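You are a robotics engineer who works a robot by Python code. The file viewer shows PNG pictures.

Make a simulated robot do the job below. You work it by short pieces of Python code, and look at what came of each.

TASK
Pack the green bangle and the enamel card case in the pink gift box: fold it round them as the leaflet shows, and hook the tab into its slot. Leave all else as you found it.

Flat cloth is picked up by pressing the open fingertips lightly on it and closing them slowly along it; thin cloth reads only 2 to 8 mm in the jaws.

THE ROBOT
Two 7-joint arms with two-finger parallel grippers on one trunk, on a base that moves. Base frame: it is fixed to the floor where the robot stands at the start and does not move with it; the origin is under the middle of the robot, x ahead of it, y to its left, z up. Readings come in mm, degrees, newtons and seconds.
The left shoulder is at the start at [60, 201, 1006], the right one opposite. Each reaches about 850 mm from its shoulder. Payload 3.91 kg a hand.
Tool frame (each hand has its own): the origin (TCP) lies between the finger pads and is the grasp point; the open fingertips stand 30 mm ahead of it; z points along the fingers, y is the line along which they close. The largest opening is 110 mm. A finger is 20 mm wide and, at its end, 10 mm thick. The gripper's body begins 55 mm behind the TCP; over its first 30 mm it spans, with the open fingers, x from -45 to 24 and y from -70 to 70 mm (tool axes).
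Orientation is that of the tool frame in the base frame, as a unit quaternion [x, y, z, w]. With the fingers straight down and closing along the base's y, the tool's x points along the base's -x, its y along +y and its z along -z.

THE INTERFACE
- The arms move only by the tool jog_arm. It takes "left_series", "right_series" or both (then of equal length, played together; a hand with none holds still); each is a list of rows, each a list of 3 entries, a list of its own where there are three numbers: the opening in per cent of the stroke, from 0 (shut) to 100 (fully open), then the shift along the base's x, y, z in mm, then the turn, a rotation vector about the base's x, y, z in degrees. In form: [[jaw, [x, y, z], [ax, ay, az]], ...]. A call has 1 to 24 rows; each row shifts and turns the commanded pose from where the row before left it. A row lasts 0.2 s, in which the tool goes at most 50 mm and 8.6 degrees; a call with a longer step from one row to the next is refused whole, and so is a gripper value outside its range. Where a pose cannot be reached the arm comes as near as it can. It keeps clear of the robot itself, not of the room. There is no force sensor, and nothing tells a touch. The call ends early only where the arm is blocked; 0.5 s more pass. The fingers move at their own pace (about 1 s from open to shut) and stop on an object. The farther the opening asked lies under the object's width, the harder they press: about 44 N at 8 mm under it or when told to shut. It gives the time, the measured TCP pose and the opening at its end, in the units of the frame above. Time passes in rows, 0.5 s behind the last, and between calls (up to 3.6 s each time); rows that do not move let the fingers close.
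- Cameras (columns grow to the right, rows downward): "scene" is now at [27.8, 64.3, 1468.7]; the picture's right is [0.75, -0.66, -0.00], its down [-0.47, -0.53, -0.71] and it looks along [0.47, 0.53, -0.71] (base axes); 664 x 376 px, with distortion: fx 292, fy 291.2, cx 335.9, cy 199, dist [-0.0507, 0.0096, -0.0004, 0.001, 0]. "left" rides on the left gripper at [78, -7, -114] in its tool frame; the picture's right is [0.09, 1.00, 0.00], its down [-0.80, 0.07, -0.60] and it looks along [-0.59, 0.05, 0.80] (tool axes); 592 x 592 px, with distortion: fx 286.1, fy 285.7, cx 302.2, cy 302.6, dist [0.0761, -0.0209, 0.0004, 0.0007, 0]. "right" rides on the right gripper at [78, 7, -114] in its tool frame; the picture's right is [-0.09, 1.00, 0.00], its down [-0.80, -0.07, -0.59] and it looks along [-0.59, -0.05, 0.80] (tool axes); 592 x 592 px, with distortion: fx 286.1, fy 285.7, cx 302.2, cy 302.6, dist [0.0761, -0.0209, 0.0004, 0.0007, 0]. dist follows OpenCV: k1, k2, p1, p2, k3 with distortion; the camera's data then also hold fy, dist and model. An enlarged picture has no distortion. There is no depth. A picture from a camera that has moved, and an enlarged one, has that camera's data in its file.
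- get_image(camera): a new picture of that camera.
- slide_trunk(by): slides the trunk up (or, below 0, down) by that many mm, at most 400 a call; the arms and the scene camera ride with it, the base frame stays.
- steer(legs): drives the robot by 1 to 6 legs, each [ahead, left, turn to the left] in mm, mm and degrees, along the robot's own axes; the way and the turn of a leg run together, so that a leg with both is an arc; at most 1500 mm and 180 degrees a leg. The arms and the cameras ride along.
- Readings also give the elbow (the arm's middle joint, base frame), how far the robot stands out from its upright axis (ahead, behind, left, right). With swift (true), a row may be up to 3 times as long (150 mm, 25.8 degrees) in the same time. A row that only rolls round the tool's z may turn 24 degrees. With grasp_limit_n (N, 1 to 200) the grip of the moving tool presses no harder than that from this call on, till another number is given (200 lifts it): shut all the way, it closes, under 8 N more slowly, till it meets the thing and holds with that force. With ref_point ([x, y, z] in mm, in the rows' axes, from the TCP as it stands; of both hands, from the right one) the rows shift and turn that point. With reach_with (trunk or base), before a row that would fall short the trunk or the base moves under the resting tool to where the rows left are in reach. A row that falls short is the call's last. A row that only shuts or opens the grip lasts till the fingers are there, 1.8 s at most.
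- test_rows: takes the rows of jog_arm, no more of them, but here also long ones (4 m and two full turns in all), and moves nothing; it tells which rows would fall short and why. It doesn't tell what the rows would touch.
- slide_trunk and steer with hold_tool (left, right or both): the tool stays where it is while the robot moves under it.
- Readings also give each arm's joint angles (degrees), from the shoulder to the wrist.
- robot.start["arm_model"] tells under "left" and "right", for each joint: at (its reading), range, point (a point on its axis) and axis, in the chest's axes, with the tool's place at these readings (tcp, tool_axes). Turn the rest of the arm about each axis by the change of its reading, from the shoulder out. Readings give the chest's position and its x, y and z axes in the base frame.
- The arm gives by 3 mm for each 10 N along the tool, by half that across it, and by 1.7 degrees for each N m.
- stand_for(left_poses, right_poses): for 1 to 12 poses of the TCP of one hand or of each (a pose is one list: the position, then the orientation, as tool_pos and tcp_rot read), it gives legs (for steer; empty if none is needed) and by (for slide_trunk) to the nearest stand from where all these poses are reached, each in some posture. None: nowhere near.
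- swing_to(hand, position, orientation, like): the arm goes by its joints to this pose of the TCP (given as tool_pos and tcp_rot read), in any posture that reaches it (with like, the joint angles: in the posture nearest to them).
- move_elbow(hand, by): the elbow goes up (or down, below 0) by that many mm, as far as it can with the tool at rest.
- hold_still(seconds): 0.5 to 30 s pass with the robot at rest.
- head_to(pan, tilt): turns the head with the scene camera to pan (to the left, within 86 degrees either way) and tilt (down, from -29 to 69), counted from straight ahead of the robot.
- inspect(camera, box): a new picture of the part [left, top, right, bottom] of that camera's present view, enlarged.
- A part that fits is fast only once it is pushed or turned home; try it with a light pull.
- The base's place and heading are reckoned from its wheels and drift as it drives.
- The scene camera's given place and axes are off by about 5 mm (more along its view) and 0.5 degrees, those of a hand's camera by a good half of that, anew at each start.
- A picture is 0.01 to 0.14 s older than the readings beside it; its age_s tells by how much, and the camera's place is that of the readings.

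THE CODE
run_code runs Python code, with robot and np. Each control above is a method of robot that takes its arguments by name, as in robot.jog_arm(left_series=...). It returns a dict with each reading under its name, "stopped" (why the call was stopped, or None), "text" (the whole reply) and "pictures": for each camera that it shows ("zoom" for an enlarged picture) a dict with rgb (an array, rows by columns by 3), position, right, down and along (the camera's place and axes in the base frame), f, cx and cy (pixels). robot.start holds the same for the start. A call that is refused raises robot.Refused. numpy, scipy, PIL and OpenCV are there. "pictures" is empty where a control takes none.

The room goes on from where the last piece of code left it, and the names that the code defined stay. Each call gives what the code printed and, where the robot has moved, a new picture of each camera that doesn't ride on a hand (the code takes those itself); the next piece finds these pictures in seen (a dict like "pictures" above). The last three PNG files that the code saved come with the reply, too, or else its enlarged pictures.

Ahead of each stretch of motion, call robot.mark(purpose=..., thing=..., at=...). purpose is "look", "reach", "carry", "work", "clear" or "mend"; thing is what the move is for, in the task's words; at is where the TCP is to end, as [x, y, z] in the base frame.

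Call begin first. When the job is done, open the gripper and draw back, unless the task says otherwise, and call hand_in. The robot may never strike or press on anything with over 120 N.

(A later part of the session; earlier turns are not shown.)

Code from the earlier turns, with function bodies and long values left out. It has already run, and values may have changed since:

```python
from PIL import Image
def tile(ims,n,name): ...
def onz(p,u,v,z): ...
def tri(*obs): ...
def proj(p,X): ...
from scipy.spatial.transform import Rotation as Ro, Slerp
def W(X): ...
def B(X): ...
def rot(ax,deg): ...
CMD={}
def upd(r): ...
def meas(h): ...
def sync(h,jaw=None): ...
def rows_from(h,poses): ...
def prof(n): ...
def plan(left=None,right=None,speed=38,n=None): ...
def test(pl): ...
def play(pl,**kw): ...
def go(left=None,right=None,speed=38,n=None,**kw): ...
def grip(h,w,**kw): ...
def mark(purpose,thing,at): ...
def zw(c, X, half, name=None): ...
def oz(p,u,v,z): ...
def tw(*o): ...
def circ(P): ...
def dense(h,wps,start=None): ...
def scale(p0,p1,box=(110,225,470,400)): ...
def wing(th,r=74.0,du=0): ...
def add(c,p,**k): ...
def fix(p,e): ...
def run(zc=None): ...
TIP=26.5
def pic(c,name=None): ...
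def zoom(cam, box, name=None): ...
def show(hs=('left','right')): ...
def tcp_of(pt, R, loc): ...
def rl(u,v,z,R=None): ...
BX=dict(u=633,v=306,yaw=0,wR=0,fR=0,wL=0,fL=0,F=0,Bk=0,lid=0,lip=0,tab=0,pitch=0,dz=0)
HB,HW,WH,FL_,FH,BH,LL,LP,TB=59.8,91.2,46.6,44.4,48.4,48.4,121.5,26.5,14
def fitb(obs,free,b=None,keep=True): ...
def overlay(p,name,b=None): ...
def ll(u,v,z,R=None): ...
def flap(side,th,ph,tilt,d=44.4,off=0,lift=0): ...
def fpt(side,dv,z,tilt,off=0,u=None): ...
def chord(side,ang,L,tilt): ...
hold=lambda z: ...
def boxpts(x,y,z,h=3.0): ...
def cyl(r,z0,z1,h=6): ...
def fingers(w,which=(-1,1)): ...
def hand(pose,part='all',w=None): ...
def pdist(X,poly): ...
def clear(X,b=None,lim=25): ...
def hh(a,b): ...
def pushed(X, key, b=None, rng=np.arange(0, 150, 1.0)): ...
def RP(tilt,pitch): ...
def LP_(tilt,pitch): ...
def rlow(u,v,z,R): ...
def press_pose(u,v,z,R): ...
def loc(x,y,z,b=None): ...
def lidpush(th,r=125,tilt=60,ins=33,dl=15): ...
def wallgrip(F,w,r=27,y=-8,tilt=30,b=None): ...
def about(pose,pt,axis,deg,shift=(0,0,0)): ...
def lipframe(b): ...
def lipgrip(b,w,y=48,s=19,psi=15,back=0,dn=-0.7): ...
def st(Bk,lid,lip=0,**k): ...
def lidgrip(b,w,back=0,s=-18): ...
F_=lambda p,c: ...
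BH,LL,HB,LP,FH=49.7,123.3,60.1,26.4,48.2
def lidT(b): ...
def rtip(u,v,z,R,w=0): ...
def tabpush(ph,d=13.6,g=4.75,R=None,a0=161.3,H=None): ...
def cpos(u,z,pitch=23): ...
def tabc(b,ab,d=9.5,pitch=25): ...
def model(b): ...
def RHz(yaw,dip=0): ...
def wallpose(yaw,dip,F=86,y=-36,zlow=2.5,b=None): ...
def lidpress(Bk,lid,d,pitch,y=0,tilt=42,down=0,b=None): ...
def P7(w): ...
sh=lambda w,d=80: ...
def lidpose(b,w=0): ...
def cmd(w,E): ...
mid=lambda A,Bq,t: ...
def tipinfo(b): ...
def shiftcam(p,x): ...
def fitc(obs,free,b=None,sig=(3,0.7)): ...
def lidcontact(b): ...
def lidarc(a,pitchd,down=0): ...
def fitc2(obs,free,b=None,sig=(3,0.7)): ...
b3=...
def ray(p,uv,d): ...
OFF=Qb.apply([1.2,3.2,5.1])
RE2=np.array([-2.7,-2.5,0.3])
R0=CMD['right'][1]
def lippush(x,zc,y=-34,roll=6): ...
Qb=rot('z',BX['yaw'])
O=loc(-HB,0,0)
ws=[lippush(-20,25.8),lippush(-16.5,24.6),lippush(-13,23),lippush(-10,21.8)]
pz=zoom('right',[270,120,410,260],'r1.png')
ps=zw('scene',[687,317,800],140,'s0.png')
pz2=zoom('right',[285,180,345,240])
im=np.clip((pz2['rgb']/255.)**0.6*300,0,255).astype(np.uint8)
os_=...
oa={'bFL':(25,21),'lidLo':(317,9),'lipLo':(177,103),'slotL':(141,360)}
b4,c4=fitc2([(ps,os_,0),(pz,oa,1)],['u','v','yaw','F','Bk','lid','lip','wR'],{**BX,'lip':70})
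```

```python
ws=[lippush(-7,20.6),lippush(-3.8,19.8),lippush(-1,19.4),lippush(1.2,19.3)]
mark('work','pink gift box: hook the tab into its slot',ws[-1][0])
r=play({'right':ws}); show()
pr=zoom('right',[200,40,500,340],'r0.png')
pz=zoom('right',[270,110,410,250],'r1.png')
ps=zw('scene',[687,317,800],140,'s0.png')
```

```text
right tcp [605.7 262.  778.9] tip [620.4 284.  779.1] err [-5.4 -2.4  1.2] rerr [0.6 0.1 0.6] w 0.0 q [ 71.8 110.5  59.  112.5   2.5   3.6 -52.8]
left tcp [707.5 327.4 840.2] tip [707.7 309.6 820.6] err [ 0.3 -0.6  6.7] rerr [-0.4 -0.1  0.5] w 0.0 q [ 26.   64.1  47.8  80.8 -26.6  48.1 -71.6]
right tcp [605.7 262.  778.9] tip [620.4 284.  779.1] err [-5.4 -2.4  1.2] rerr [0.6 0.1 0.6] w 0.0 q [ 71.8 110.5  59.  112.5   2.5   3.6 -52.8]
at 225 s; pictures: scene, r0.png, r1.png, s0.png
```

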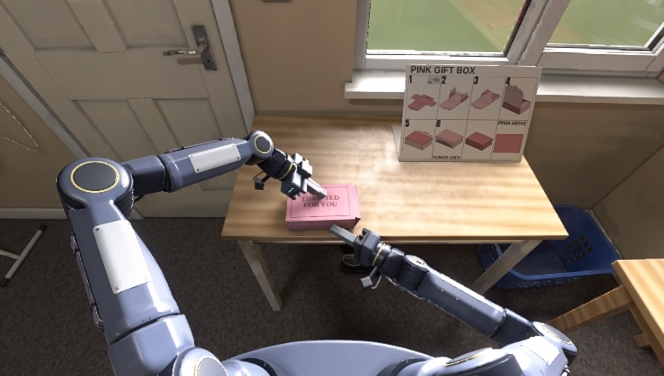

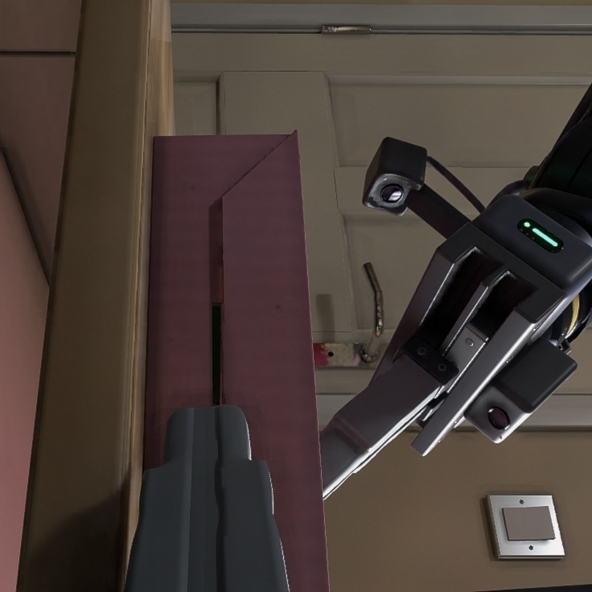

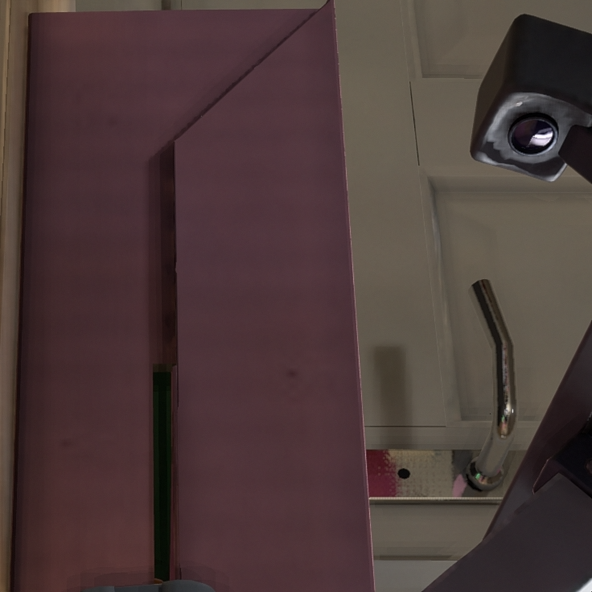

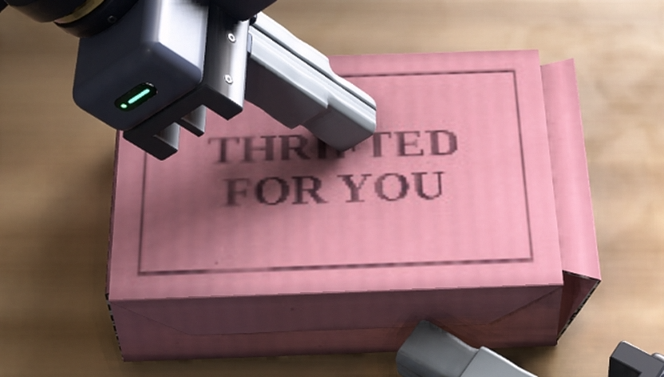

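```python
mark('work','pink gift box: press the lip so that the creases set',CMD['right'][0])
r=robot.hold_still(seconds=8); upd(r)
ws=[lippush(-2,19.4),lippush(-7,19.6),lippush(-14,20),lippush(-22,20)]
mark('clear','pink gift box: lip',ws[-1][0])
r=play({'right':ws}); show()
pr=zoom('right',[200,40,500,340],'r0.png')
pz=zoom('right',[270,125,410,265],'r1.png')
ps=zw('scene',[687,317,800],140,'s0.png')
```

```text
right tcp [584.9 261.2 779.3] tip [599.8 283.1 779.5] err [-3.1 -2.2  0.9] rerr [0.7 0.1 0.2] w 0.0 q [ 75.3 111.2  56.8 116.3   1.1   1.9 -53.9]
left tcp [707.  327.7 839.3] tip [707.1 309.9 819.7] err [-0.2 -0.4  5.8] rerr [-0.3 -0.1  0.5] w 0.0 q [ 26.   64.   47.8  80.9 -26.6  48.  -71.6]
right tcp [584.9 261.2 779.3] tip [599.8 283.1 779.5] err [-3.1 -2.2  0.9] rerr [0.7 0.1 0.2] w 0.0 q [ 75.3 111.2  56.8 116.3   1.1   1.9 -53.9]
at 234 s; pictures: scene, r0.png, r1.png, s0.png
```

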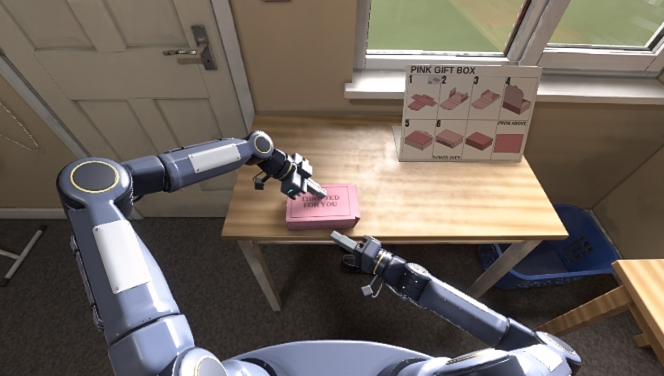

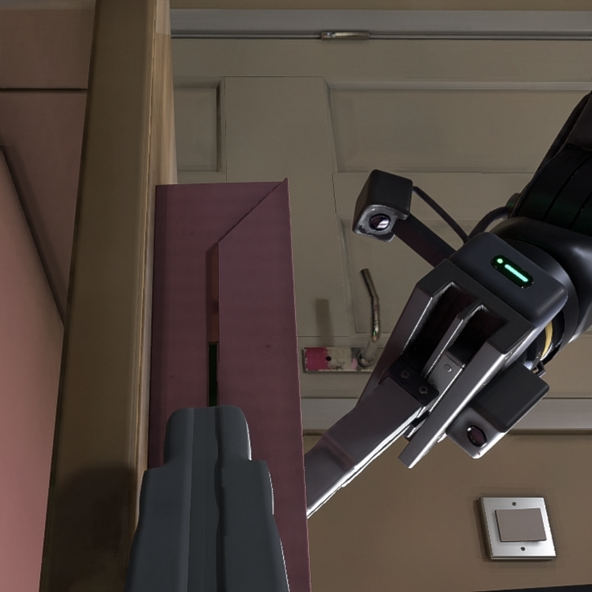

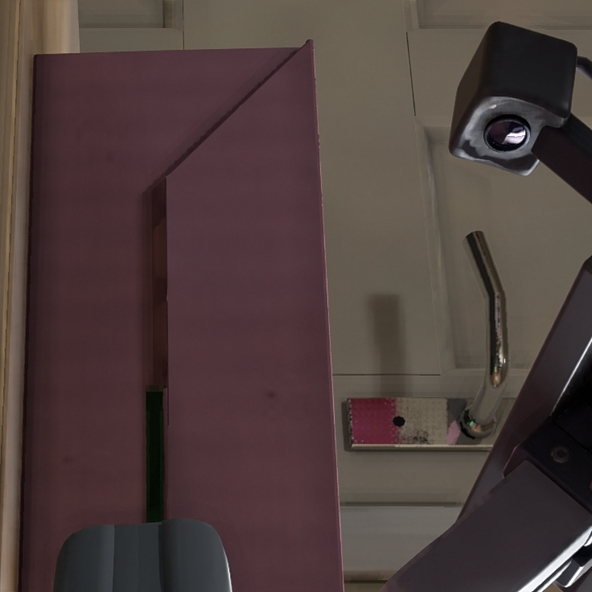

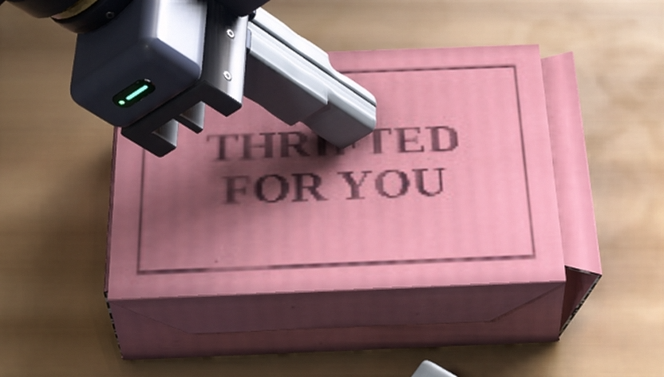

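```python
os_={'lidLo':(106,298),'lidRo':(563,283),'kR':(539,45),'lipLo':(184,335),'lipRo':(488,324),'bFL':(123,359),'bFR':(558,341),'wR':(603,274),'wRb':(573,52)}
oa={'bFL':(34,56),'lidLo':(312,41),'lipLo':(167,177),'slotL':(146,386)}
b5,c5=fitc2([(ps,os_,0),(pz,oa,1)],['u','v','yaw','Bk','lid','lip','wR'],{**BX,'lip':88,'F':89.5})
tipinfo(b5); BX.update(b5); BX['fR']=104
overlay(ps,'s1.png')
```

```text
{'u': 691.4, 'v': 318.3, 'yaw': 2.9, 'Bk': 91.2, 'lid': 88.9, 'lip': 89.0, 'wR': 70.5} rms 0.65 cam [ 0.3  1.6  2.8  0.5 -0.4 -0.1]
rel. to front crease (in, up): tab tip [ 9.1 25.8] root [-4.6 23.1] hinge [-4.2 49.5] wall top [-0.4 48.2] slot [-0.2 20.5] [-0.2 26.1]
at 234 s; pictures: s1.png
```

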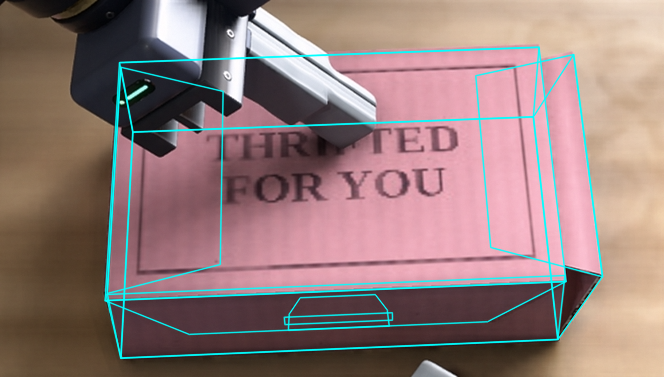

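```python
OFF2=np.array([1.0,2.0,3.0])
def sidepush(a,h=33,yaw=18,dip=38,x=-3,gap=0):
    Q=rot('z',BX['yaw']);R=Q*RHz(yaw,dip);X=R.apply(fingers(0));t=np.radians(a)
    n=Q.apply([0,np.sin(t),np.cos(t)]);k=(X@n).argmax()
    pt=loc(x,-HW-h*np.cos(t),h*np.sin(t))-n*(0.75+gap)
    return (pt-X[k]-OFF2-RE2,R,0)
def real(w): return (w[0]+RE2+OFF2,w[1],w[2])
pre=sidepush(70,gap=9)
print(pre[0],pre[0]+pre[1].apply([0,0,TIP]))
c=CMD['right'];R1=c[1]
sl=Slerp([0,1],Ro.concatenate([R1,pre[1]]))
wp=[(np.array([578,228,800.]),sl(0.45),0),(np.array([606,186,822.]),sl(0.9),0),(pre[0]+[-22,-7,4],pre[1],0),pre]
pl=plan(right=wp,speed=30)
print(len(pl['right']),test(pl))
for w in pl['right']: print(w[0].round(0),clear(hand(real(w)),lim=30))
for a in (70,80,90,100,110):
    w=sidepush(a);print(a,w[0].round(1),clear(hand(real(w)),{**BX,'wR':a,'fR':min(104,174-a) if a<91 else 84},lim=20))
```

```text
[698.5 178.5 797.6] [703.9 198.6 781.3]
every row is in reach
12 None
[585. 259. 781.] {'base': 28.7, 'F': 26.9, 'lip': 23.2, 'tab': 29.3, 'table': 11.4}
[580. 251. 787.] {'lip': 28.1, 'table': 16.1}
[578. 240. 793.] {'table': 21.3}
[578. 229. 799.] {'table': 25.9}
[581. 216. 807.] {}
[589. 202. 815.] {'F': 29.5, 'lid': 25.6, 'lip': 25.6}
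[600. 190. 821.] {'wR': 22.8, 'fR': 22.8, 'F': 23.0, 'lid': 19.5, 'lip': 19.5}
[615. 182. 820.] {'wR': 10.7, 'fR': 10.7, 'F': 20.1, 'lid': 18.6, 'lip': 18.6}
[642. 175. 812.] {'wR': 5.3, 'fR': 5.3, 'F': 20.8, 'lid': 21.8, 'lip': 22.5, 'table': 28.0}
[672. 172. 803.] {'wR': 13.5, 'fR': 15.3, 'table': 18.5}
[691. 175. 799.] {'wR': 12.5, 'fR': 16.6, 'table': 14.7}
[698. 178. 798.] {'wR': 10.0, 'fR': 15.7, 'lid': 30.0, 'table': 13.4}
70 [698.  186.9 800.7] {'wR': 0.7, 'fR': 7.6, 'table': 16.5}
80 [697.7 192.4 802.3] {'wR': 0.7, 'fR': 9.4, 'lid': 17.4, 'table': 18.1}
90 [697.4 198.1 802.9] {'wR': 0.8, 'fR': 11.0, 'lid': 13.3, 'table': 18.7}
100 [697.2 203.9 802.6] {'base': 18.2, 'wR': 0.8, 'fR': 12.2, 'lid': 8.6, 'table': 18.4}
110 [696.9 209.4 801.2] {'base': 15.5, 'wR': 0.7, 'fR': 13.1, 'lid': 3.2, 'table': 17.0}
at 234 s; pictures: scene
```

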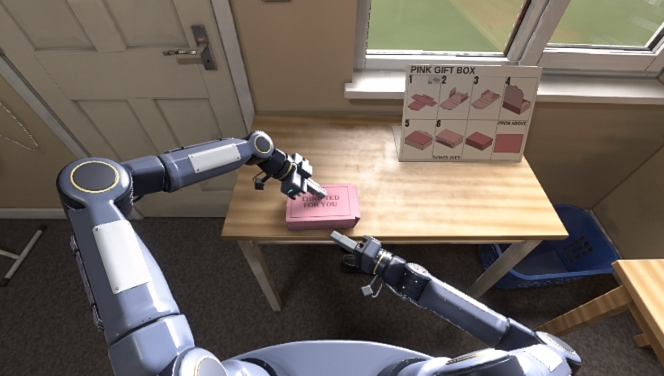

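```python
SP=lambda a,gap=0: sidepush(a,h=29.5,dip=36,gap=gap)
pre=SP(70,gap=8)
sl=Slerp([0,1],Ro.concatenate([R1,pre[1]]))
wp=[(np.array([578,226,800.]),sl(0.45),0),(np.array([606,176,818.]),sl(0.9),0),(np.array([645,166,808.]),pre[1],0),(pre[0]+[-14,-7,2],pre[1],0),pre]
pl=plan(right=wp,speed=32)
print(len(pl['right']),test(pl),[min(clear(hand(real(w)),lim=99).values()) for w in pl['right']])
print(clear(hand(real(SP(110))),{**BX,'wR':110,'fR':84},lim=20))
mark('reach','pink gift box: right side wall',pre[0])
r=play(pl)
pr=pic('right','r0.png')
if not r['stopped']:
    ws=[SP(a) for a in (70,79,87,94)]
    mark('work','pink gift box: right side wall upright',ws[-1][0])
    r=play({'right':ws}); show()
pr=pic('right','r1.png')
ps=zw('scene',[690,305,800],150,'s0.png')
```

```text
every row is in reach
11 None [12.0, 17.7, 23.3, 27.8, 29.4, 25.0, 17.1, 14.7, 14.9, 10.4, 9.0]
{'base': 11.9, 'wR': 0.7, 'fR': 16.6, 'lid': 6.9, 'table': 12.7}
right tcp [695.1 177.9 794.7] tip [700.6 198.7 779.3] err [-3.2 -2.5  1. ] rerr [0.4 0.2 0. ] w 0.0 q [ 31.9  59.3  30.2  91.1  18.3  31.5 -19. ]
right tcp [695.  195.3 798.8] tip [700.5 216.  783.3] err [-2.3 -4.7  0.3] rerr [ 0.2  0.3 -0.2] w 0.0 q [ 29.9  59.1  30.4  92.2  18.8  29.  -17.7]
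left tcp [706.7 327.6 839.4] tip [706.7 309.8 819.7] err [-0.6 -0.5  5.9] rerr [-0.3  0.1  0.5] w 0.0 q [ 26.1  64.   47.7  81.  -26.7  48.  -71.6]
right tcp [695.  195.3 798.8] tip [700.5 216.  783.3] err [-2.3 -4.7  0.3] rerr [ 0.2  0.3 -0.2] w 0.0 q [ 29.9  59.1  30.4  92.2  18.8  29.  -17.7]
at 238 s; pictures: scene, r0.png, r1.png, s0.png
```

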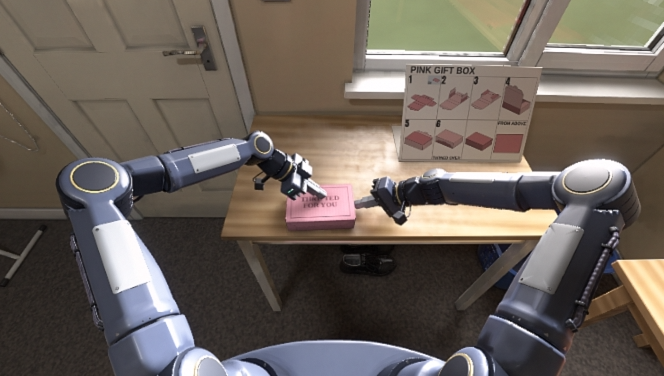

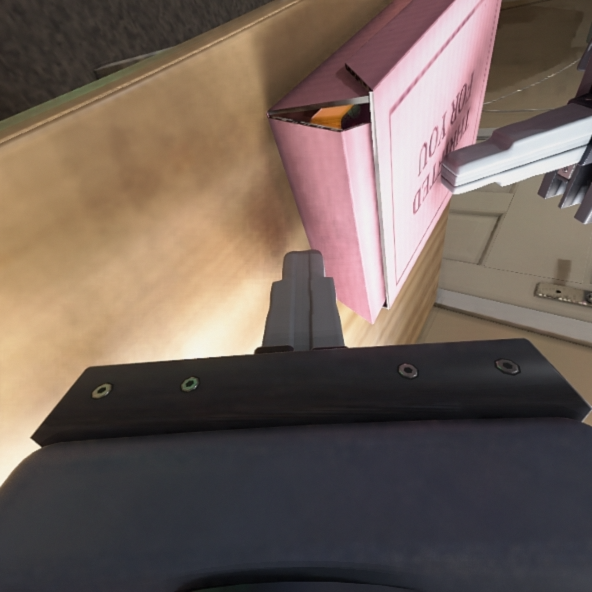

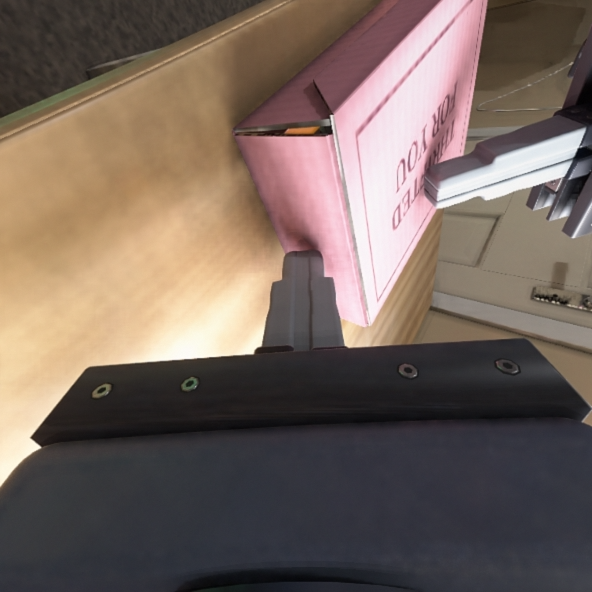

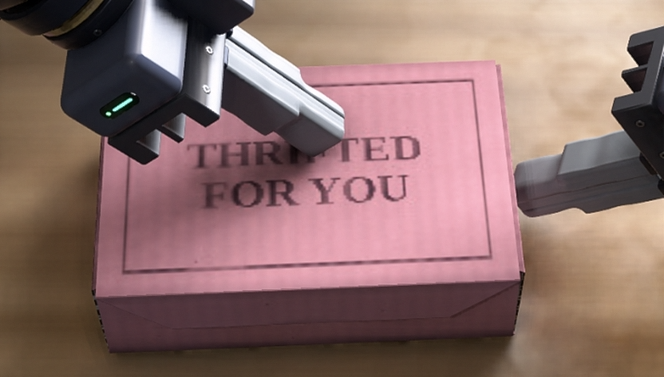

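```python
pa=zoom('right',[225,65,355,195],'r1.png')
pb=zoom('right',[320,270,400,350],'r2.png')
ps=zw('scene',[692,228,800],70,'s0.png')
```

```text
at 238 s; pictures: r1.png, r2.png, s0.png
```

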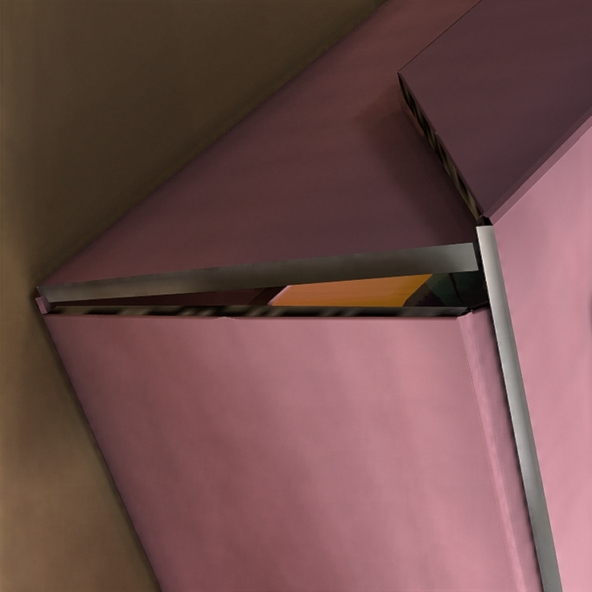

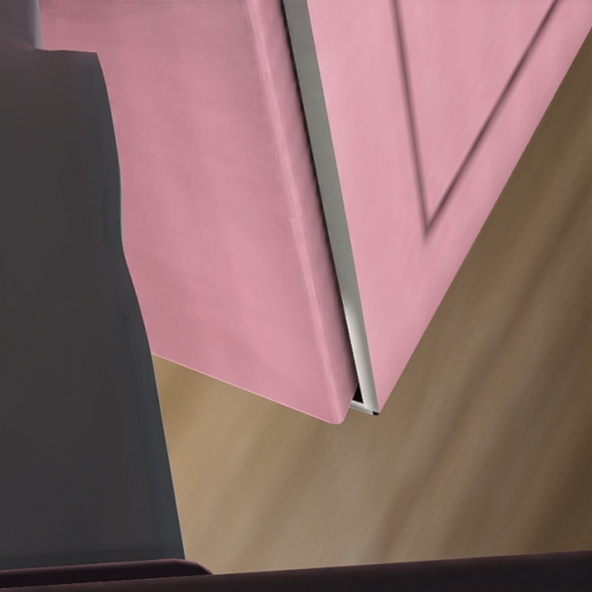

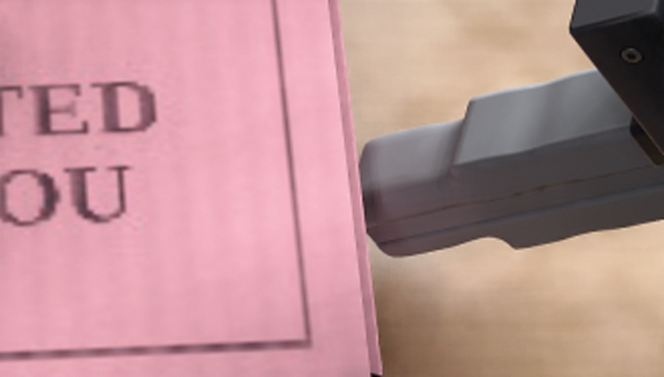

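```python
c=CMD['left']
LA=[(c[0]+[d,0,0],c[1],0) for d in (1.5,2.5,2.5,2.5)]
RA=[SP(a) for a in (94,95,99,104)]
mark('work','pink gift box: right side wall upright',RA[-1][0])
r=play({'left':LA,'right':RA})
pa=zoom('right',[215,65,345,195],'r1.png')
pb=zoom('right',[320,270,400,350],'r2.png')
ps=zw('scene',[690,305,800],150,'s0.png')
```

```text
left tcp [708.4 328.2 840.1] tip [708.3 310.4 820.5] err [-1.4  0.1  6.6] rerr [-0.4  0.2  0.3] w 0.0 q [ 25.8  64.3  47.7  80.3 -26.5  48.6 -71.8]
right tcp [694.9 202.  798.9] tip [700.5 222.7 783.5] err [-2.1 -3.1  1.1] rerr [ 0.4  0.2 -0.3] w 0.0 q [ 29.2  59.5  30.5  92.3  19.   28.3 -17.5]
at 239 s; pictures: scene, r1.png, r2.png, s0.png
```

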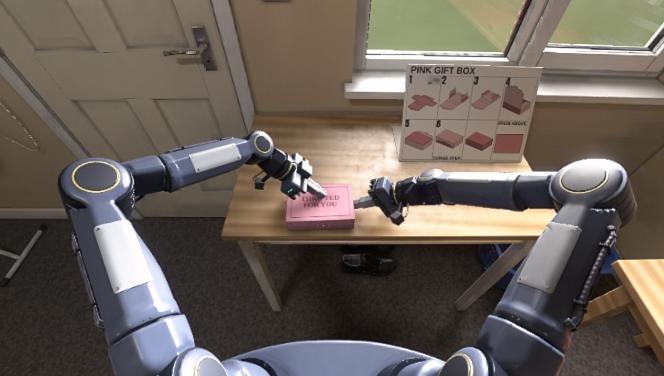

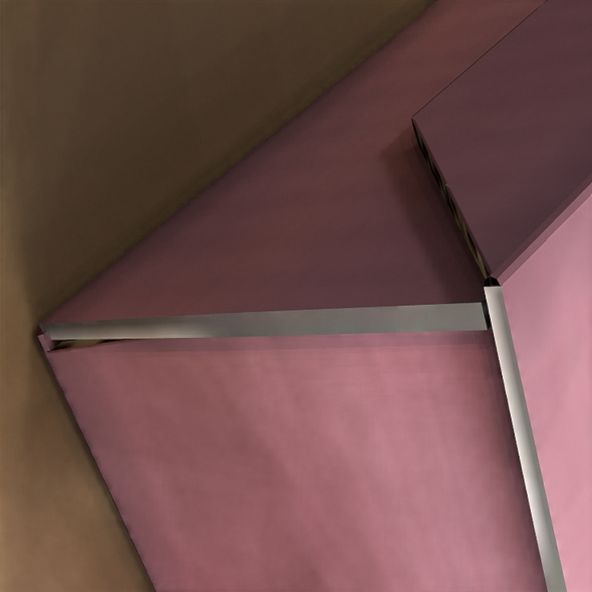

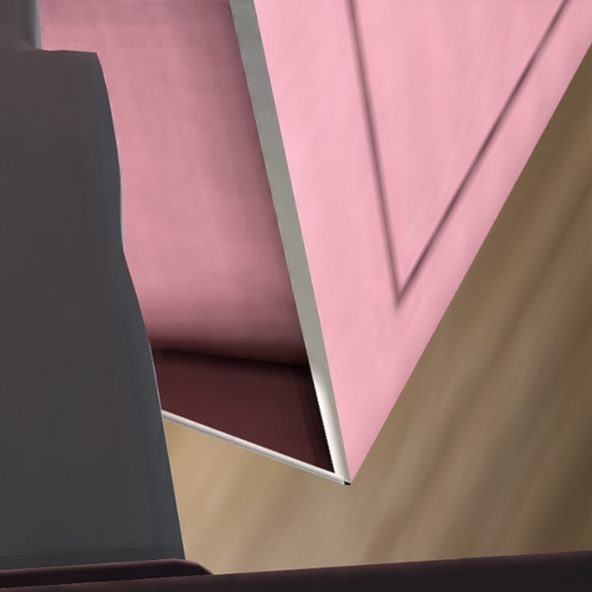

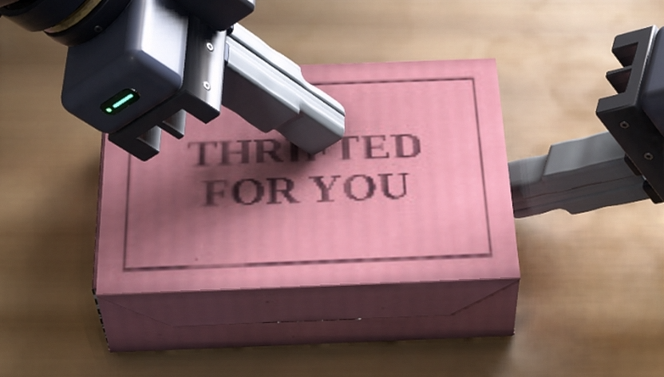

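```python
def onback(p,uv,xp=59.3):
    Q=rot('z',BX['yaw']);o=loc(0,0,0);a=Q.inv().apply(W(p['position'])-o);b=Q.inv().apply(ray(p,uv,100)-o)
    t=(xp-a[0])/(b[0]-a[0]);return a+t*(b-a)
A=[onback(pb,x) for x in ((162,410),(333,471),(160,348),(308,365))]
print(np.round(A,1))
ang=lambda a,b: np.degrees(np.arctan2(b[1]-a[1],b[2]-a[2]))
print(ang(A[0],A[1]),ang(A[2],A[3]), 'top offset',A[3][1]-A[1][1], np.degrees(np.arctan2(A[3][1]-A[1][1]+0.75,A[3][2]-A[1][2]+49)))
```

```text
[[ 59.3 -94.5  29. ]
 [ 59.3 -94.4  45.7]
 [ 59.3 -88.6  25.6]
 [ 59.3 -85.3  38.9]]
0.43180862016634497 13.965108730055878 top offset 9.145103650242177 13.19089619590187
at 239 s; pictures: none, as the robot has not moved
```

```python
RA=[SP(a) for a in (107.5,110.5)]
mark('work','pink gift box: set the right side wall crease',RA[-1][0])
r=play({'right':RA})
pb=zoom('right',[320,270,400,350],'r2.png')
r=robot.hold_still(seconds=6); upd(r)
RA=[SP(104),SP(95),SP(86,gap=2),SP(84,gap=10)]
mark('clear','pink gift box: right side wall',RA[-1][0])
r=play({'right':RA}); show()
pa=pic('right','r1.png')
ps=zw('scene',[690,305,800],150,'s0.png')
```

```text
right tcp [695.4 204.9 799. ] tip [701.  225.7 783.6] err [-1.5 -3.4  2.1] rerr [ 0.6  0.2 -0.3] w 0.0 q [ 29.1  59.8  30.6  92.4  19.1  27.9 -17.5]
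right tcp [694.8 182.  798.8] tip [700.4 202.8 783.3] err [-3.2 -2.8  1.6] rerr [ 0.3  0.3 -0.1] w 0.0 q [ 31.4  58.8  30.4  91.7  18.5  30.8 -18.5]
left tcp [708.7 328.  840.1] tip [708.5 310.1 820.5] err [-1.1 -0.1  6.6] rerr [-0.4  0.3  0.1] w 0.0 q [ 25.8  64.3  47.7  80.3 -26.6  48.6 -71.8]
right tcp [694.8 182.  798.8] tip [700.4 202.8 783.3] err [-3.2 -2.8  1.6] rerr [ 0.3  0.3 -0.1] w 0.0 q [ 31.4  58.8  30.4  91.7  18.5  30.8 -18.5]
at 247 s; pictures: scene, r2.png, r1.png, s0.png
```

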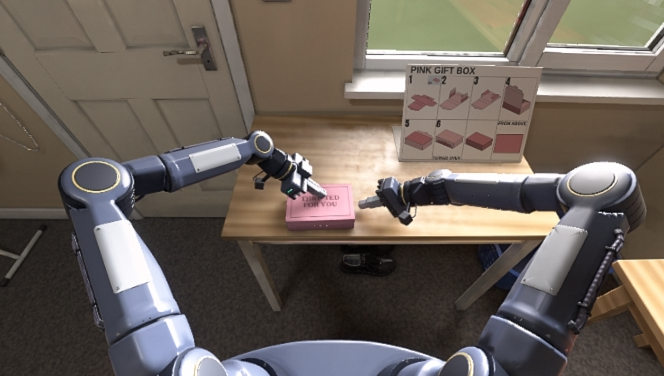

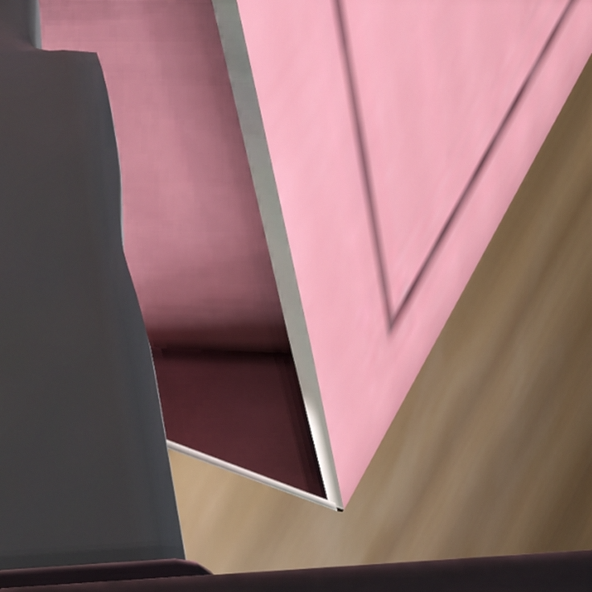

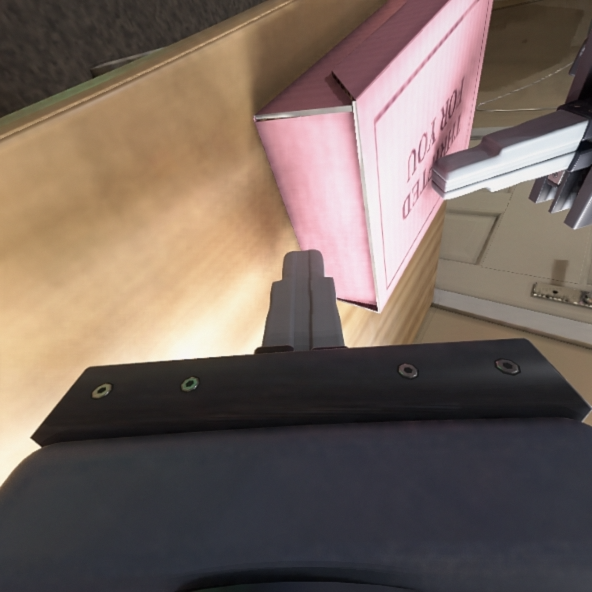

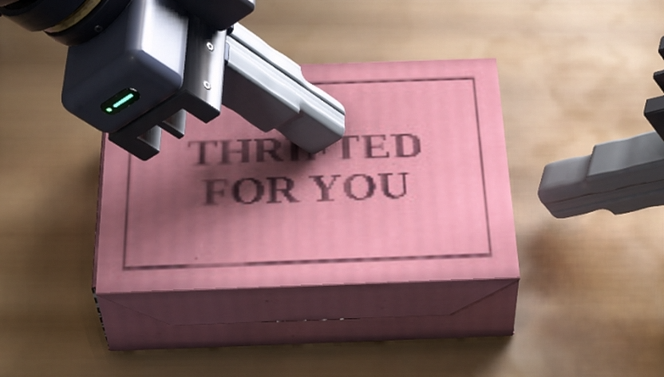

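```python
c=CMD['left']
LA=[(c[0]+d,c[1],0) for d in ([0,0,3],[0,0,7],[0,2,14],[0,8,26],[0,16,38])]
mark('clear','pink gift box: lid',LA[-1][0])
r=play({'left':LA}); show()
pa=zoom('right',[200,20,500,320],'r1.png')
pl_=pic('left','l0.png')
ps=zw('scene',[690,315,800],130,'s0.png')
```

```text
left tcp [709.  343.8 874.2] tip [708.9 326.1 854.5] err [-0.7 -0.3  2.7] rerr [-0.1  0.3  0.1] w 0.0 q [ 26.9  60.1  49.4  80.4 -24.7  52.4 -71.4]
left tcp [709.  343.8 874.2] tip [708.9 326.1 854.5] err [-0.7 -0.3  2.7] rerr [-0.1  0.3  0.1] w 0.0 q [ 26.9  60.1  49.4  80.4 -24.7  52.4 -71.4]
right tcp [695.9 182.1 798.3] tip [701.4 202.9 782.8] err [-2.1 -2.7  1.1] rerr [ 0.3  0.3 -0.1] w 0.0 q [ 31.4  58.9  30.4  91.6  18.5  30.9 -18.5]
at 249 s; pictures: scene, r1.png, l0.png, s0.png
```

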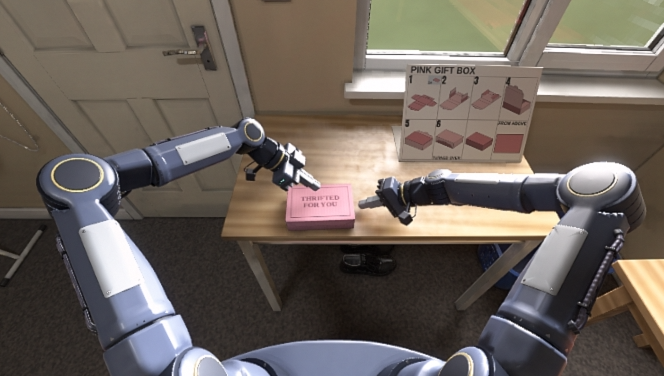

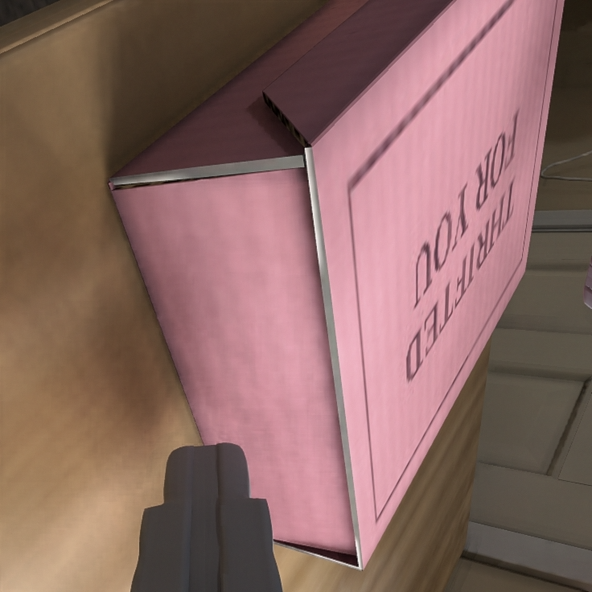

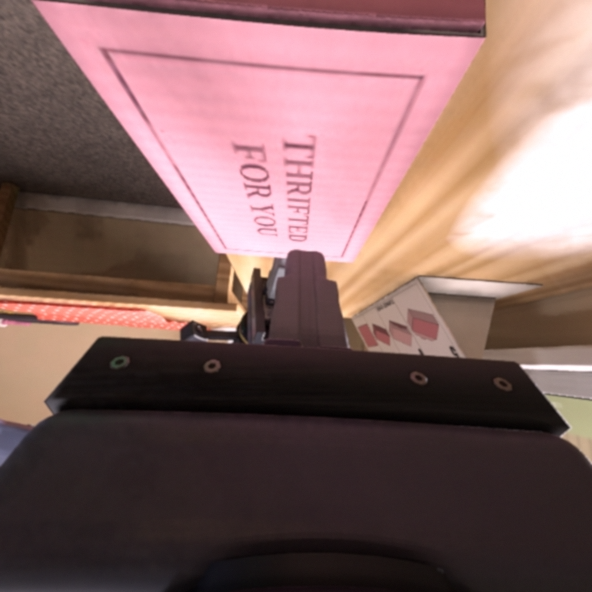

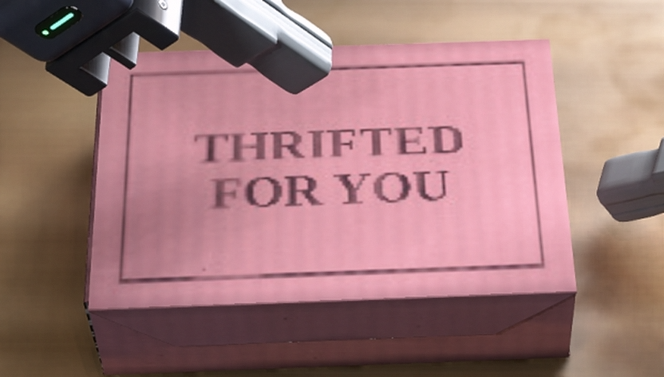

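```python
A=[onback(pa,x) for x in ((276,541),(355,565),(285,541),(354,553))]
print(np.round(A,1),'right wall',90+np.degrees(np.arctan2(A[3][1]-A[1][1]+0.75,A[3][2]-A[1][2]+49)))
os_={'lidLo':(90,309),'lidRo':(576,292),'kR':(550,40),'lipLo':(178,344),'lipRo':(497,334),'bFR':(570,356),'wL':(83,305)}
b6,_=fitc([(ps,os_,0)],['u','v','yaw','lid','lip','wL'],{**BX,'Bk':90,'wR':94,'fR':84})
tipinfo(b6)
z=zoom('right',[310,40,390,120],'r2.png')
z=zw('scene',[631,316,790],55,'s1.png')
```

```text
[[ 59.3 -93.6  14.8]
 [ 59.3 -93.4  44.8]
 [ 59.3 -92.4  17.8]
 [ 59.3 -88.9  42.5]] right wall 96.36580221687598
{'u': 691.9, 'v': 317.3, 'yaw': 2.7, 'lid': 90.7, 'lip': 92.1, 'wL': 87.1} rms 0.51 cam []
rel. to front crease (in, up): tab tip [11.8 25.4] root [-1.8 21.8] hinge [-3.1 48.2] wall top [-0.4 48.2] slot [-0.2 20.5] [-0.2 26.1]
at 249 s; pictures: r2.png, s1.png
```

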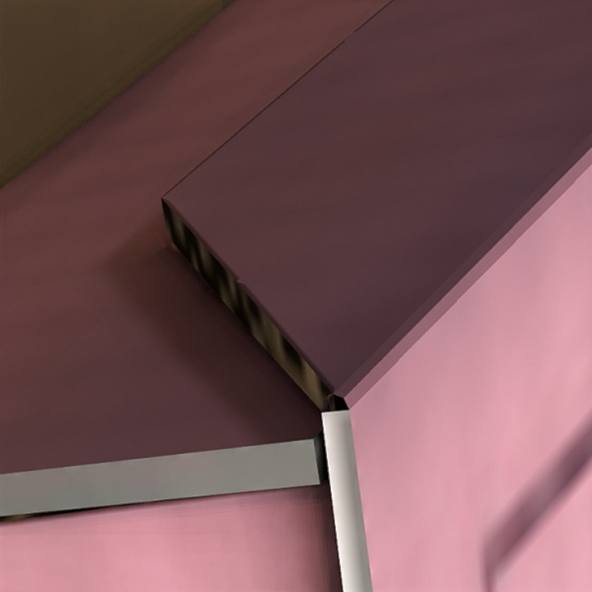

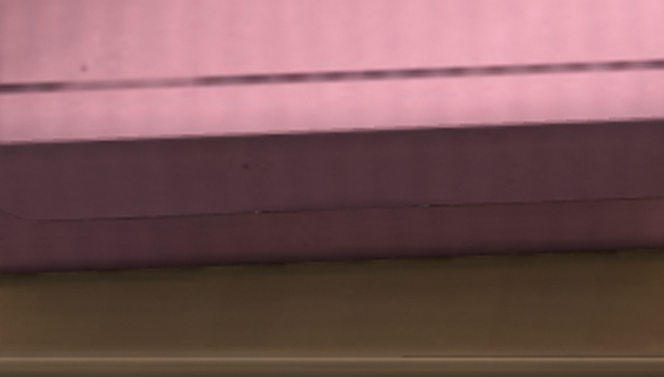

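```python
cl,cr=CMD['left'],CMD['right']
wl=[(cl[0]+[-10,45,40],cl[1],110),(cl[0]+[-60,120,90],cl[1],110)]
wr=[(cr[0]+[-15,-40,60],cr[1],0),(cr[0]+[-70,-100,150],cr[1],110)]
pl=plan(left=wl,right=wr,speed=32)
print(len(pl['left']),test(pl))
print([min(clear(hand(w),lim=999).values()) for w in pl['left']],[min(clear(hand(w),lim=999).values()) for w in pl['right']])
mark('clear','pink gift box',wr[-1][0])
r=play(pl)
r=robot.hold_still(seconds=3); upd(r); show()
ps=zw('scene',[690,315,800],140,'s0.png')
pr=pic('right','r0.png'); pl_=pic('left','l0.png')
```

```text
every row is in reach
8 None
[39.1, 54.1, 70.1, 84.3, 97.8, 112.3, 123.2, 128.0] [7.6, 24.3, 51.6, 47.7, 71.1, 93.8, 109.2, 115.7]
left tcp [648.2 462.8 963.3] tip [648.1 445.1 943.6] err [-1.6 -1.3  1.8] rerr [ 0.  -0.1  0. ] w 109.7 q [ 47.3  43.4  60.6  89.  -16.7  65.  -78.8]
right tcp [626.1  82.1 947.9] tip [631.8 102.8 932.4] err [-1.9 -2.8  0.7] rerr [ 0.3  0.2 -0.4] w 110.0 q [ 45.7  29.7  35.4 102.1  23.7  50.8 -16.7]
left tcp [648.3 462.6 963.2] tip [648.2 444.9 943.5] err [-1.5 -1.5  1.7] rerr [ 0.  -0.1  0. ] w 109.7 q [ 47.2  43.4  60.5  89.  -16.7  65.  -78.8]
right tcp [625.8  81.9 948. ] tip [631.5 102.6 932.5] err [-2.2 -3.   0.8] rerr [ 0.3  0.2 -0.4] w 110.0 q [ 45.8  29.7  35.4 102.2  23.8  50.9 -16.7]
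at 254 s; pictures: scene, s0.png, r0.png, l0.png
```

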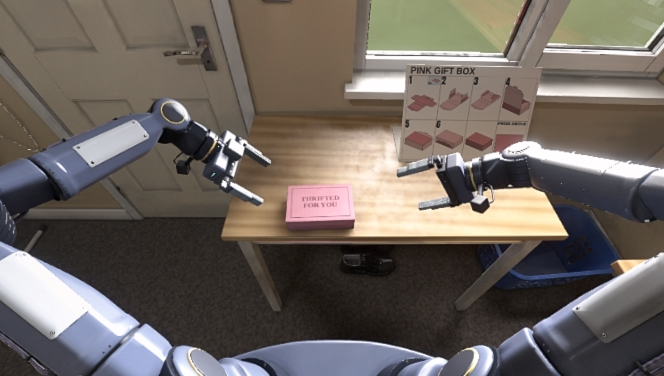

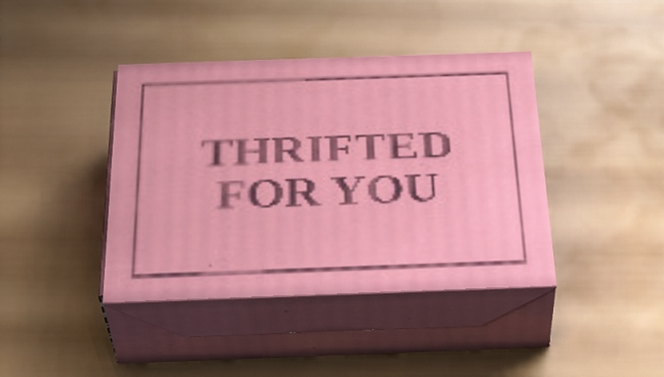

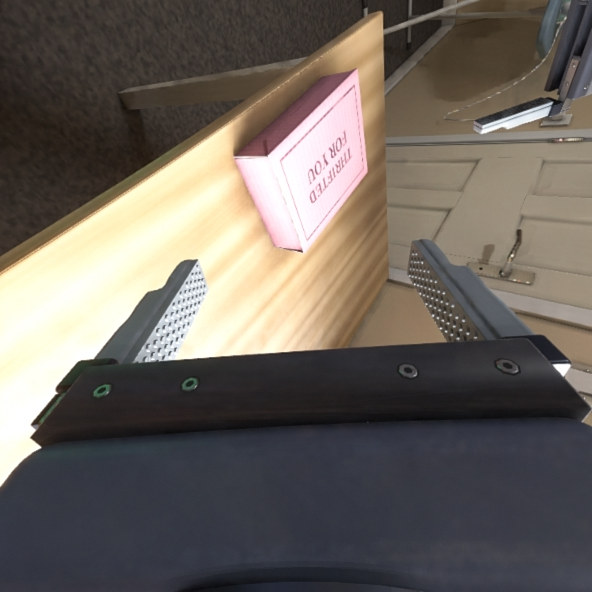

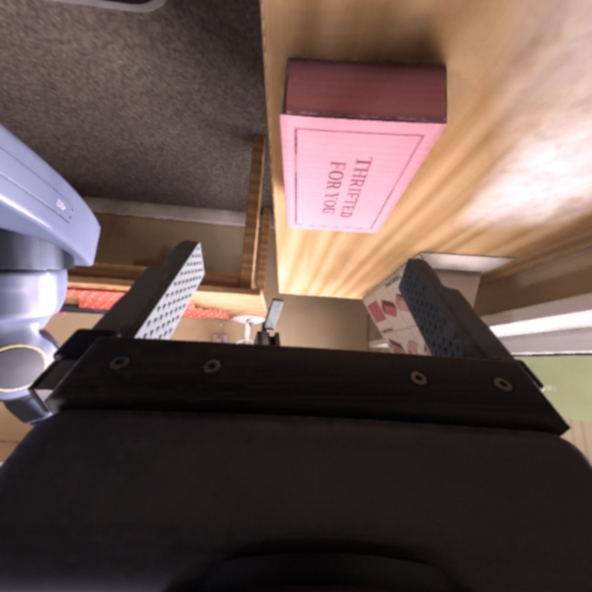

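Request:
hand_in()

```text
Handed in.
```

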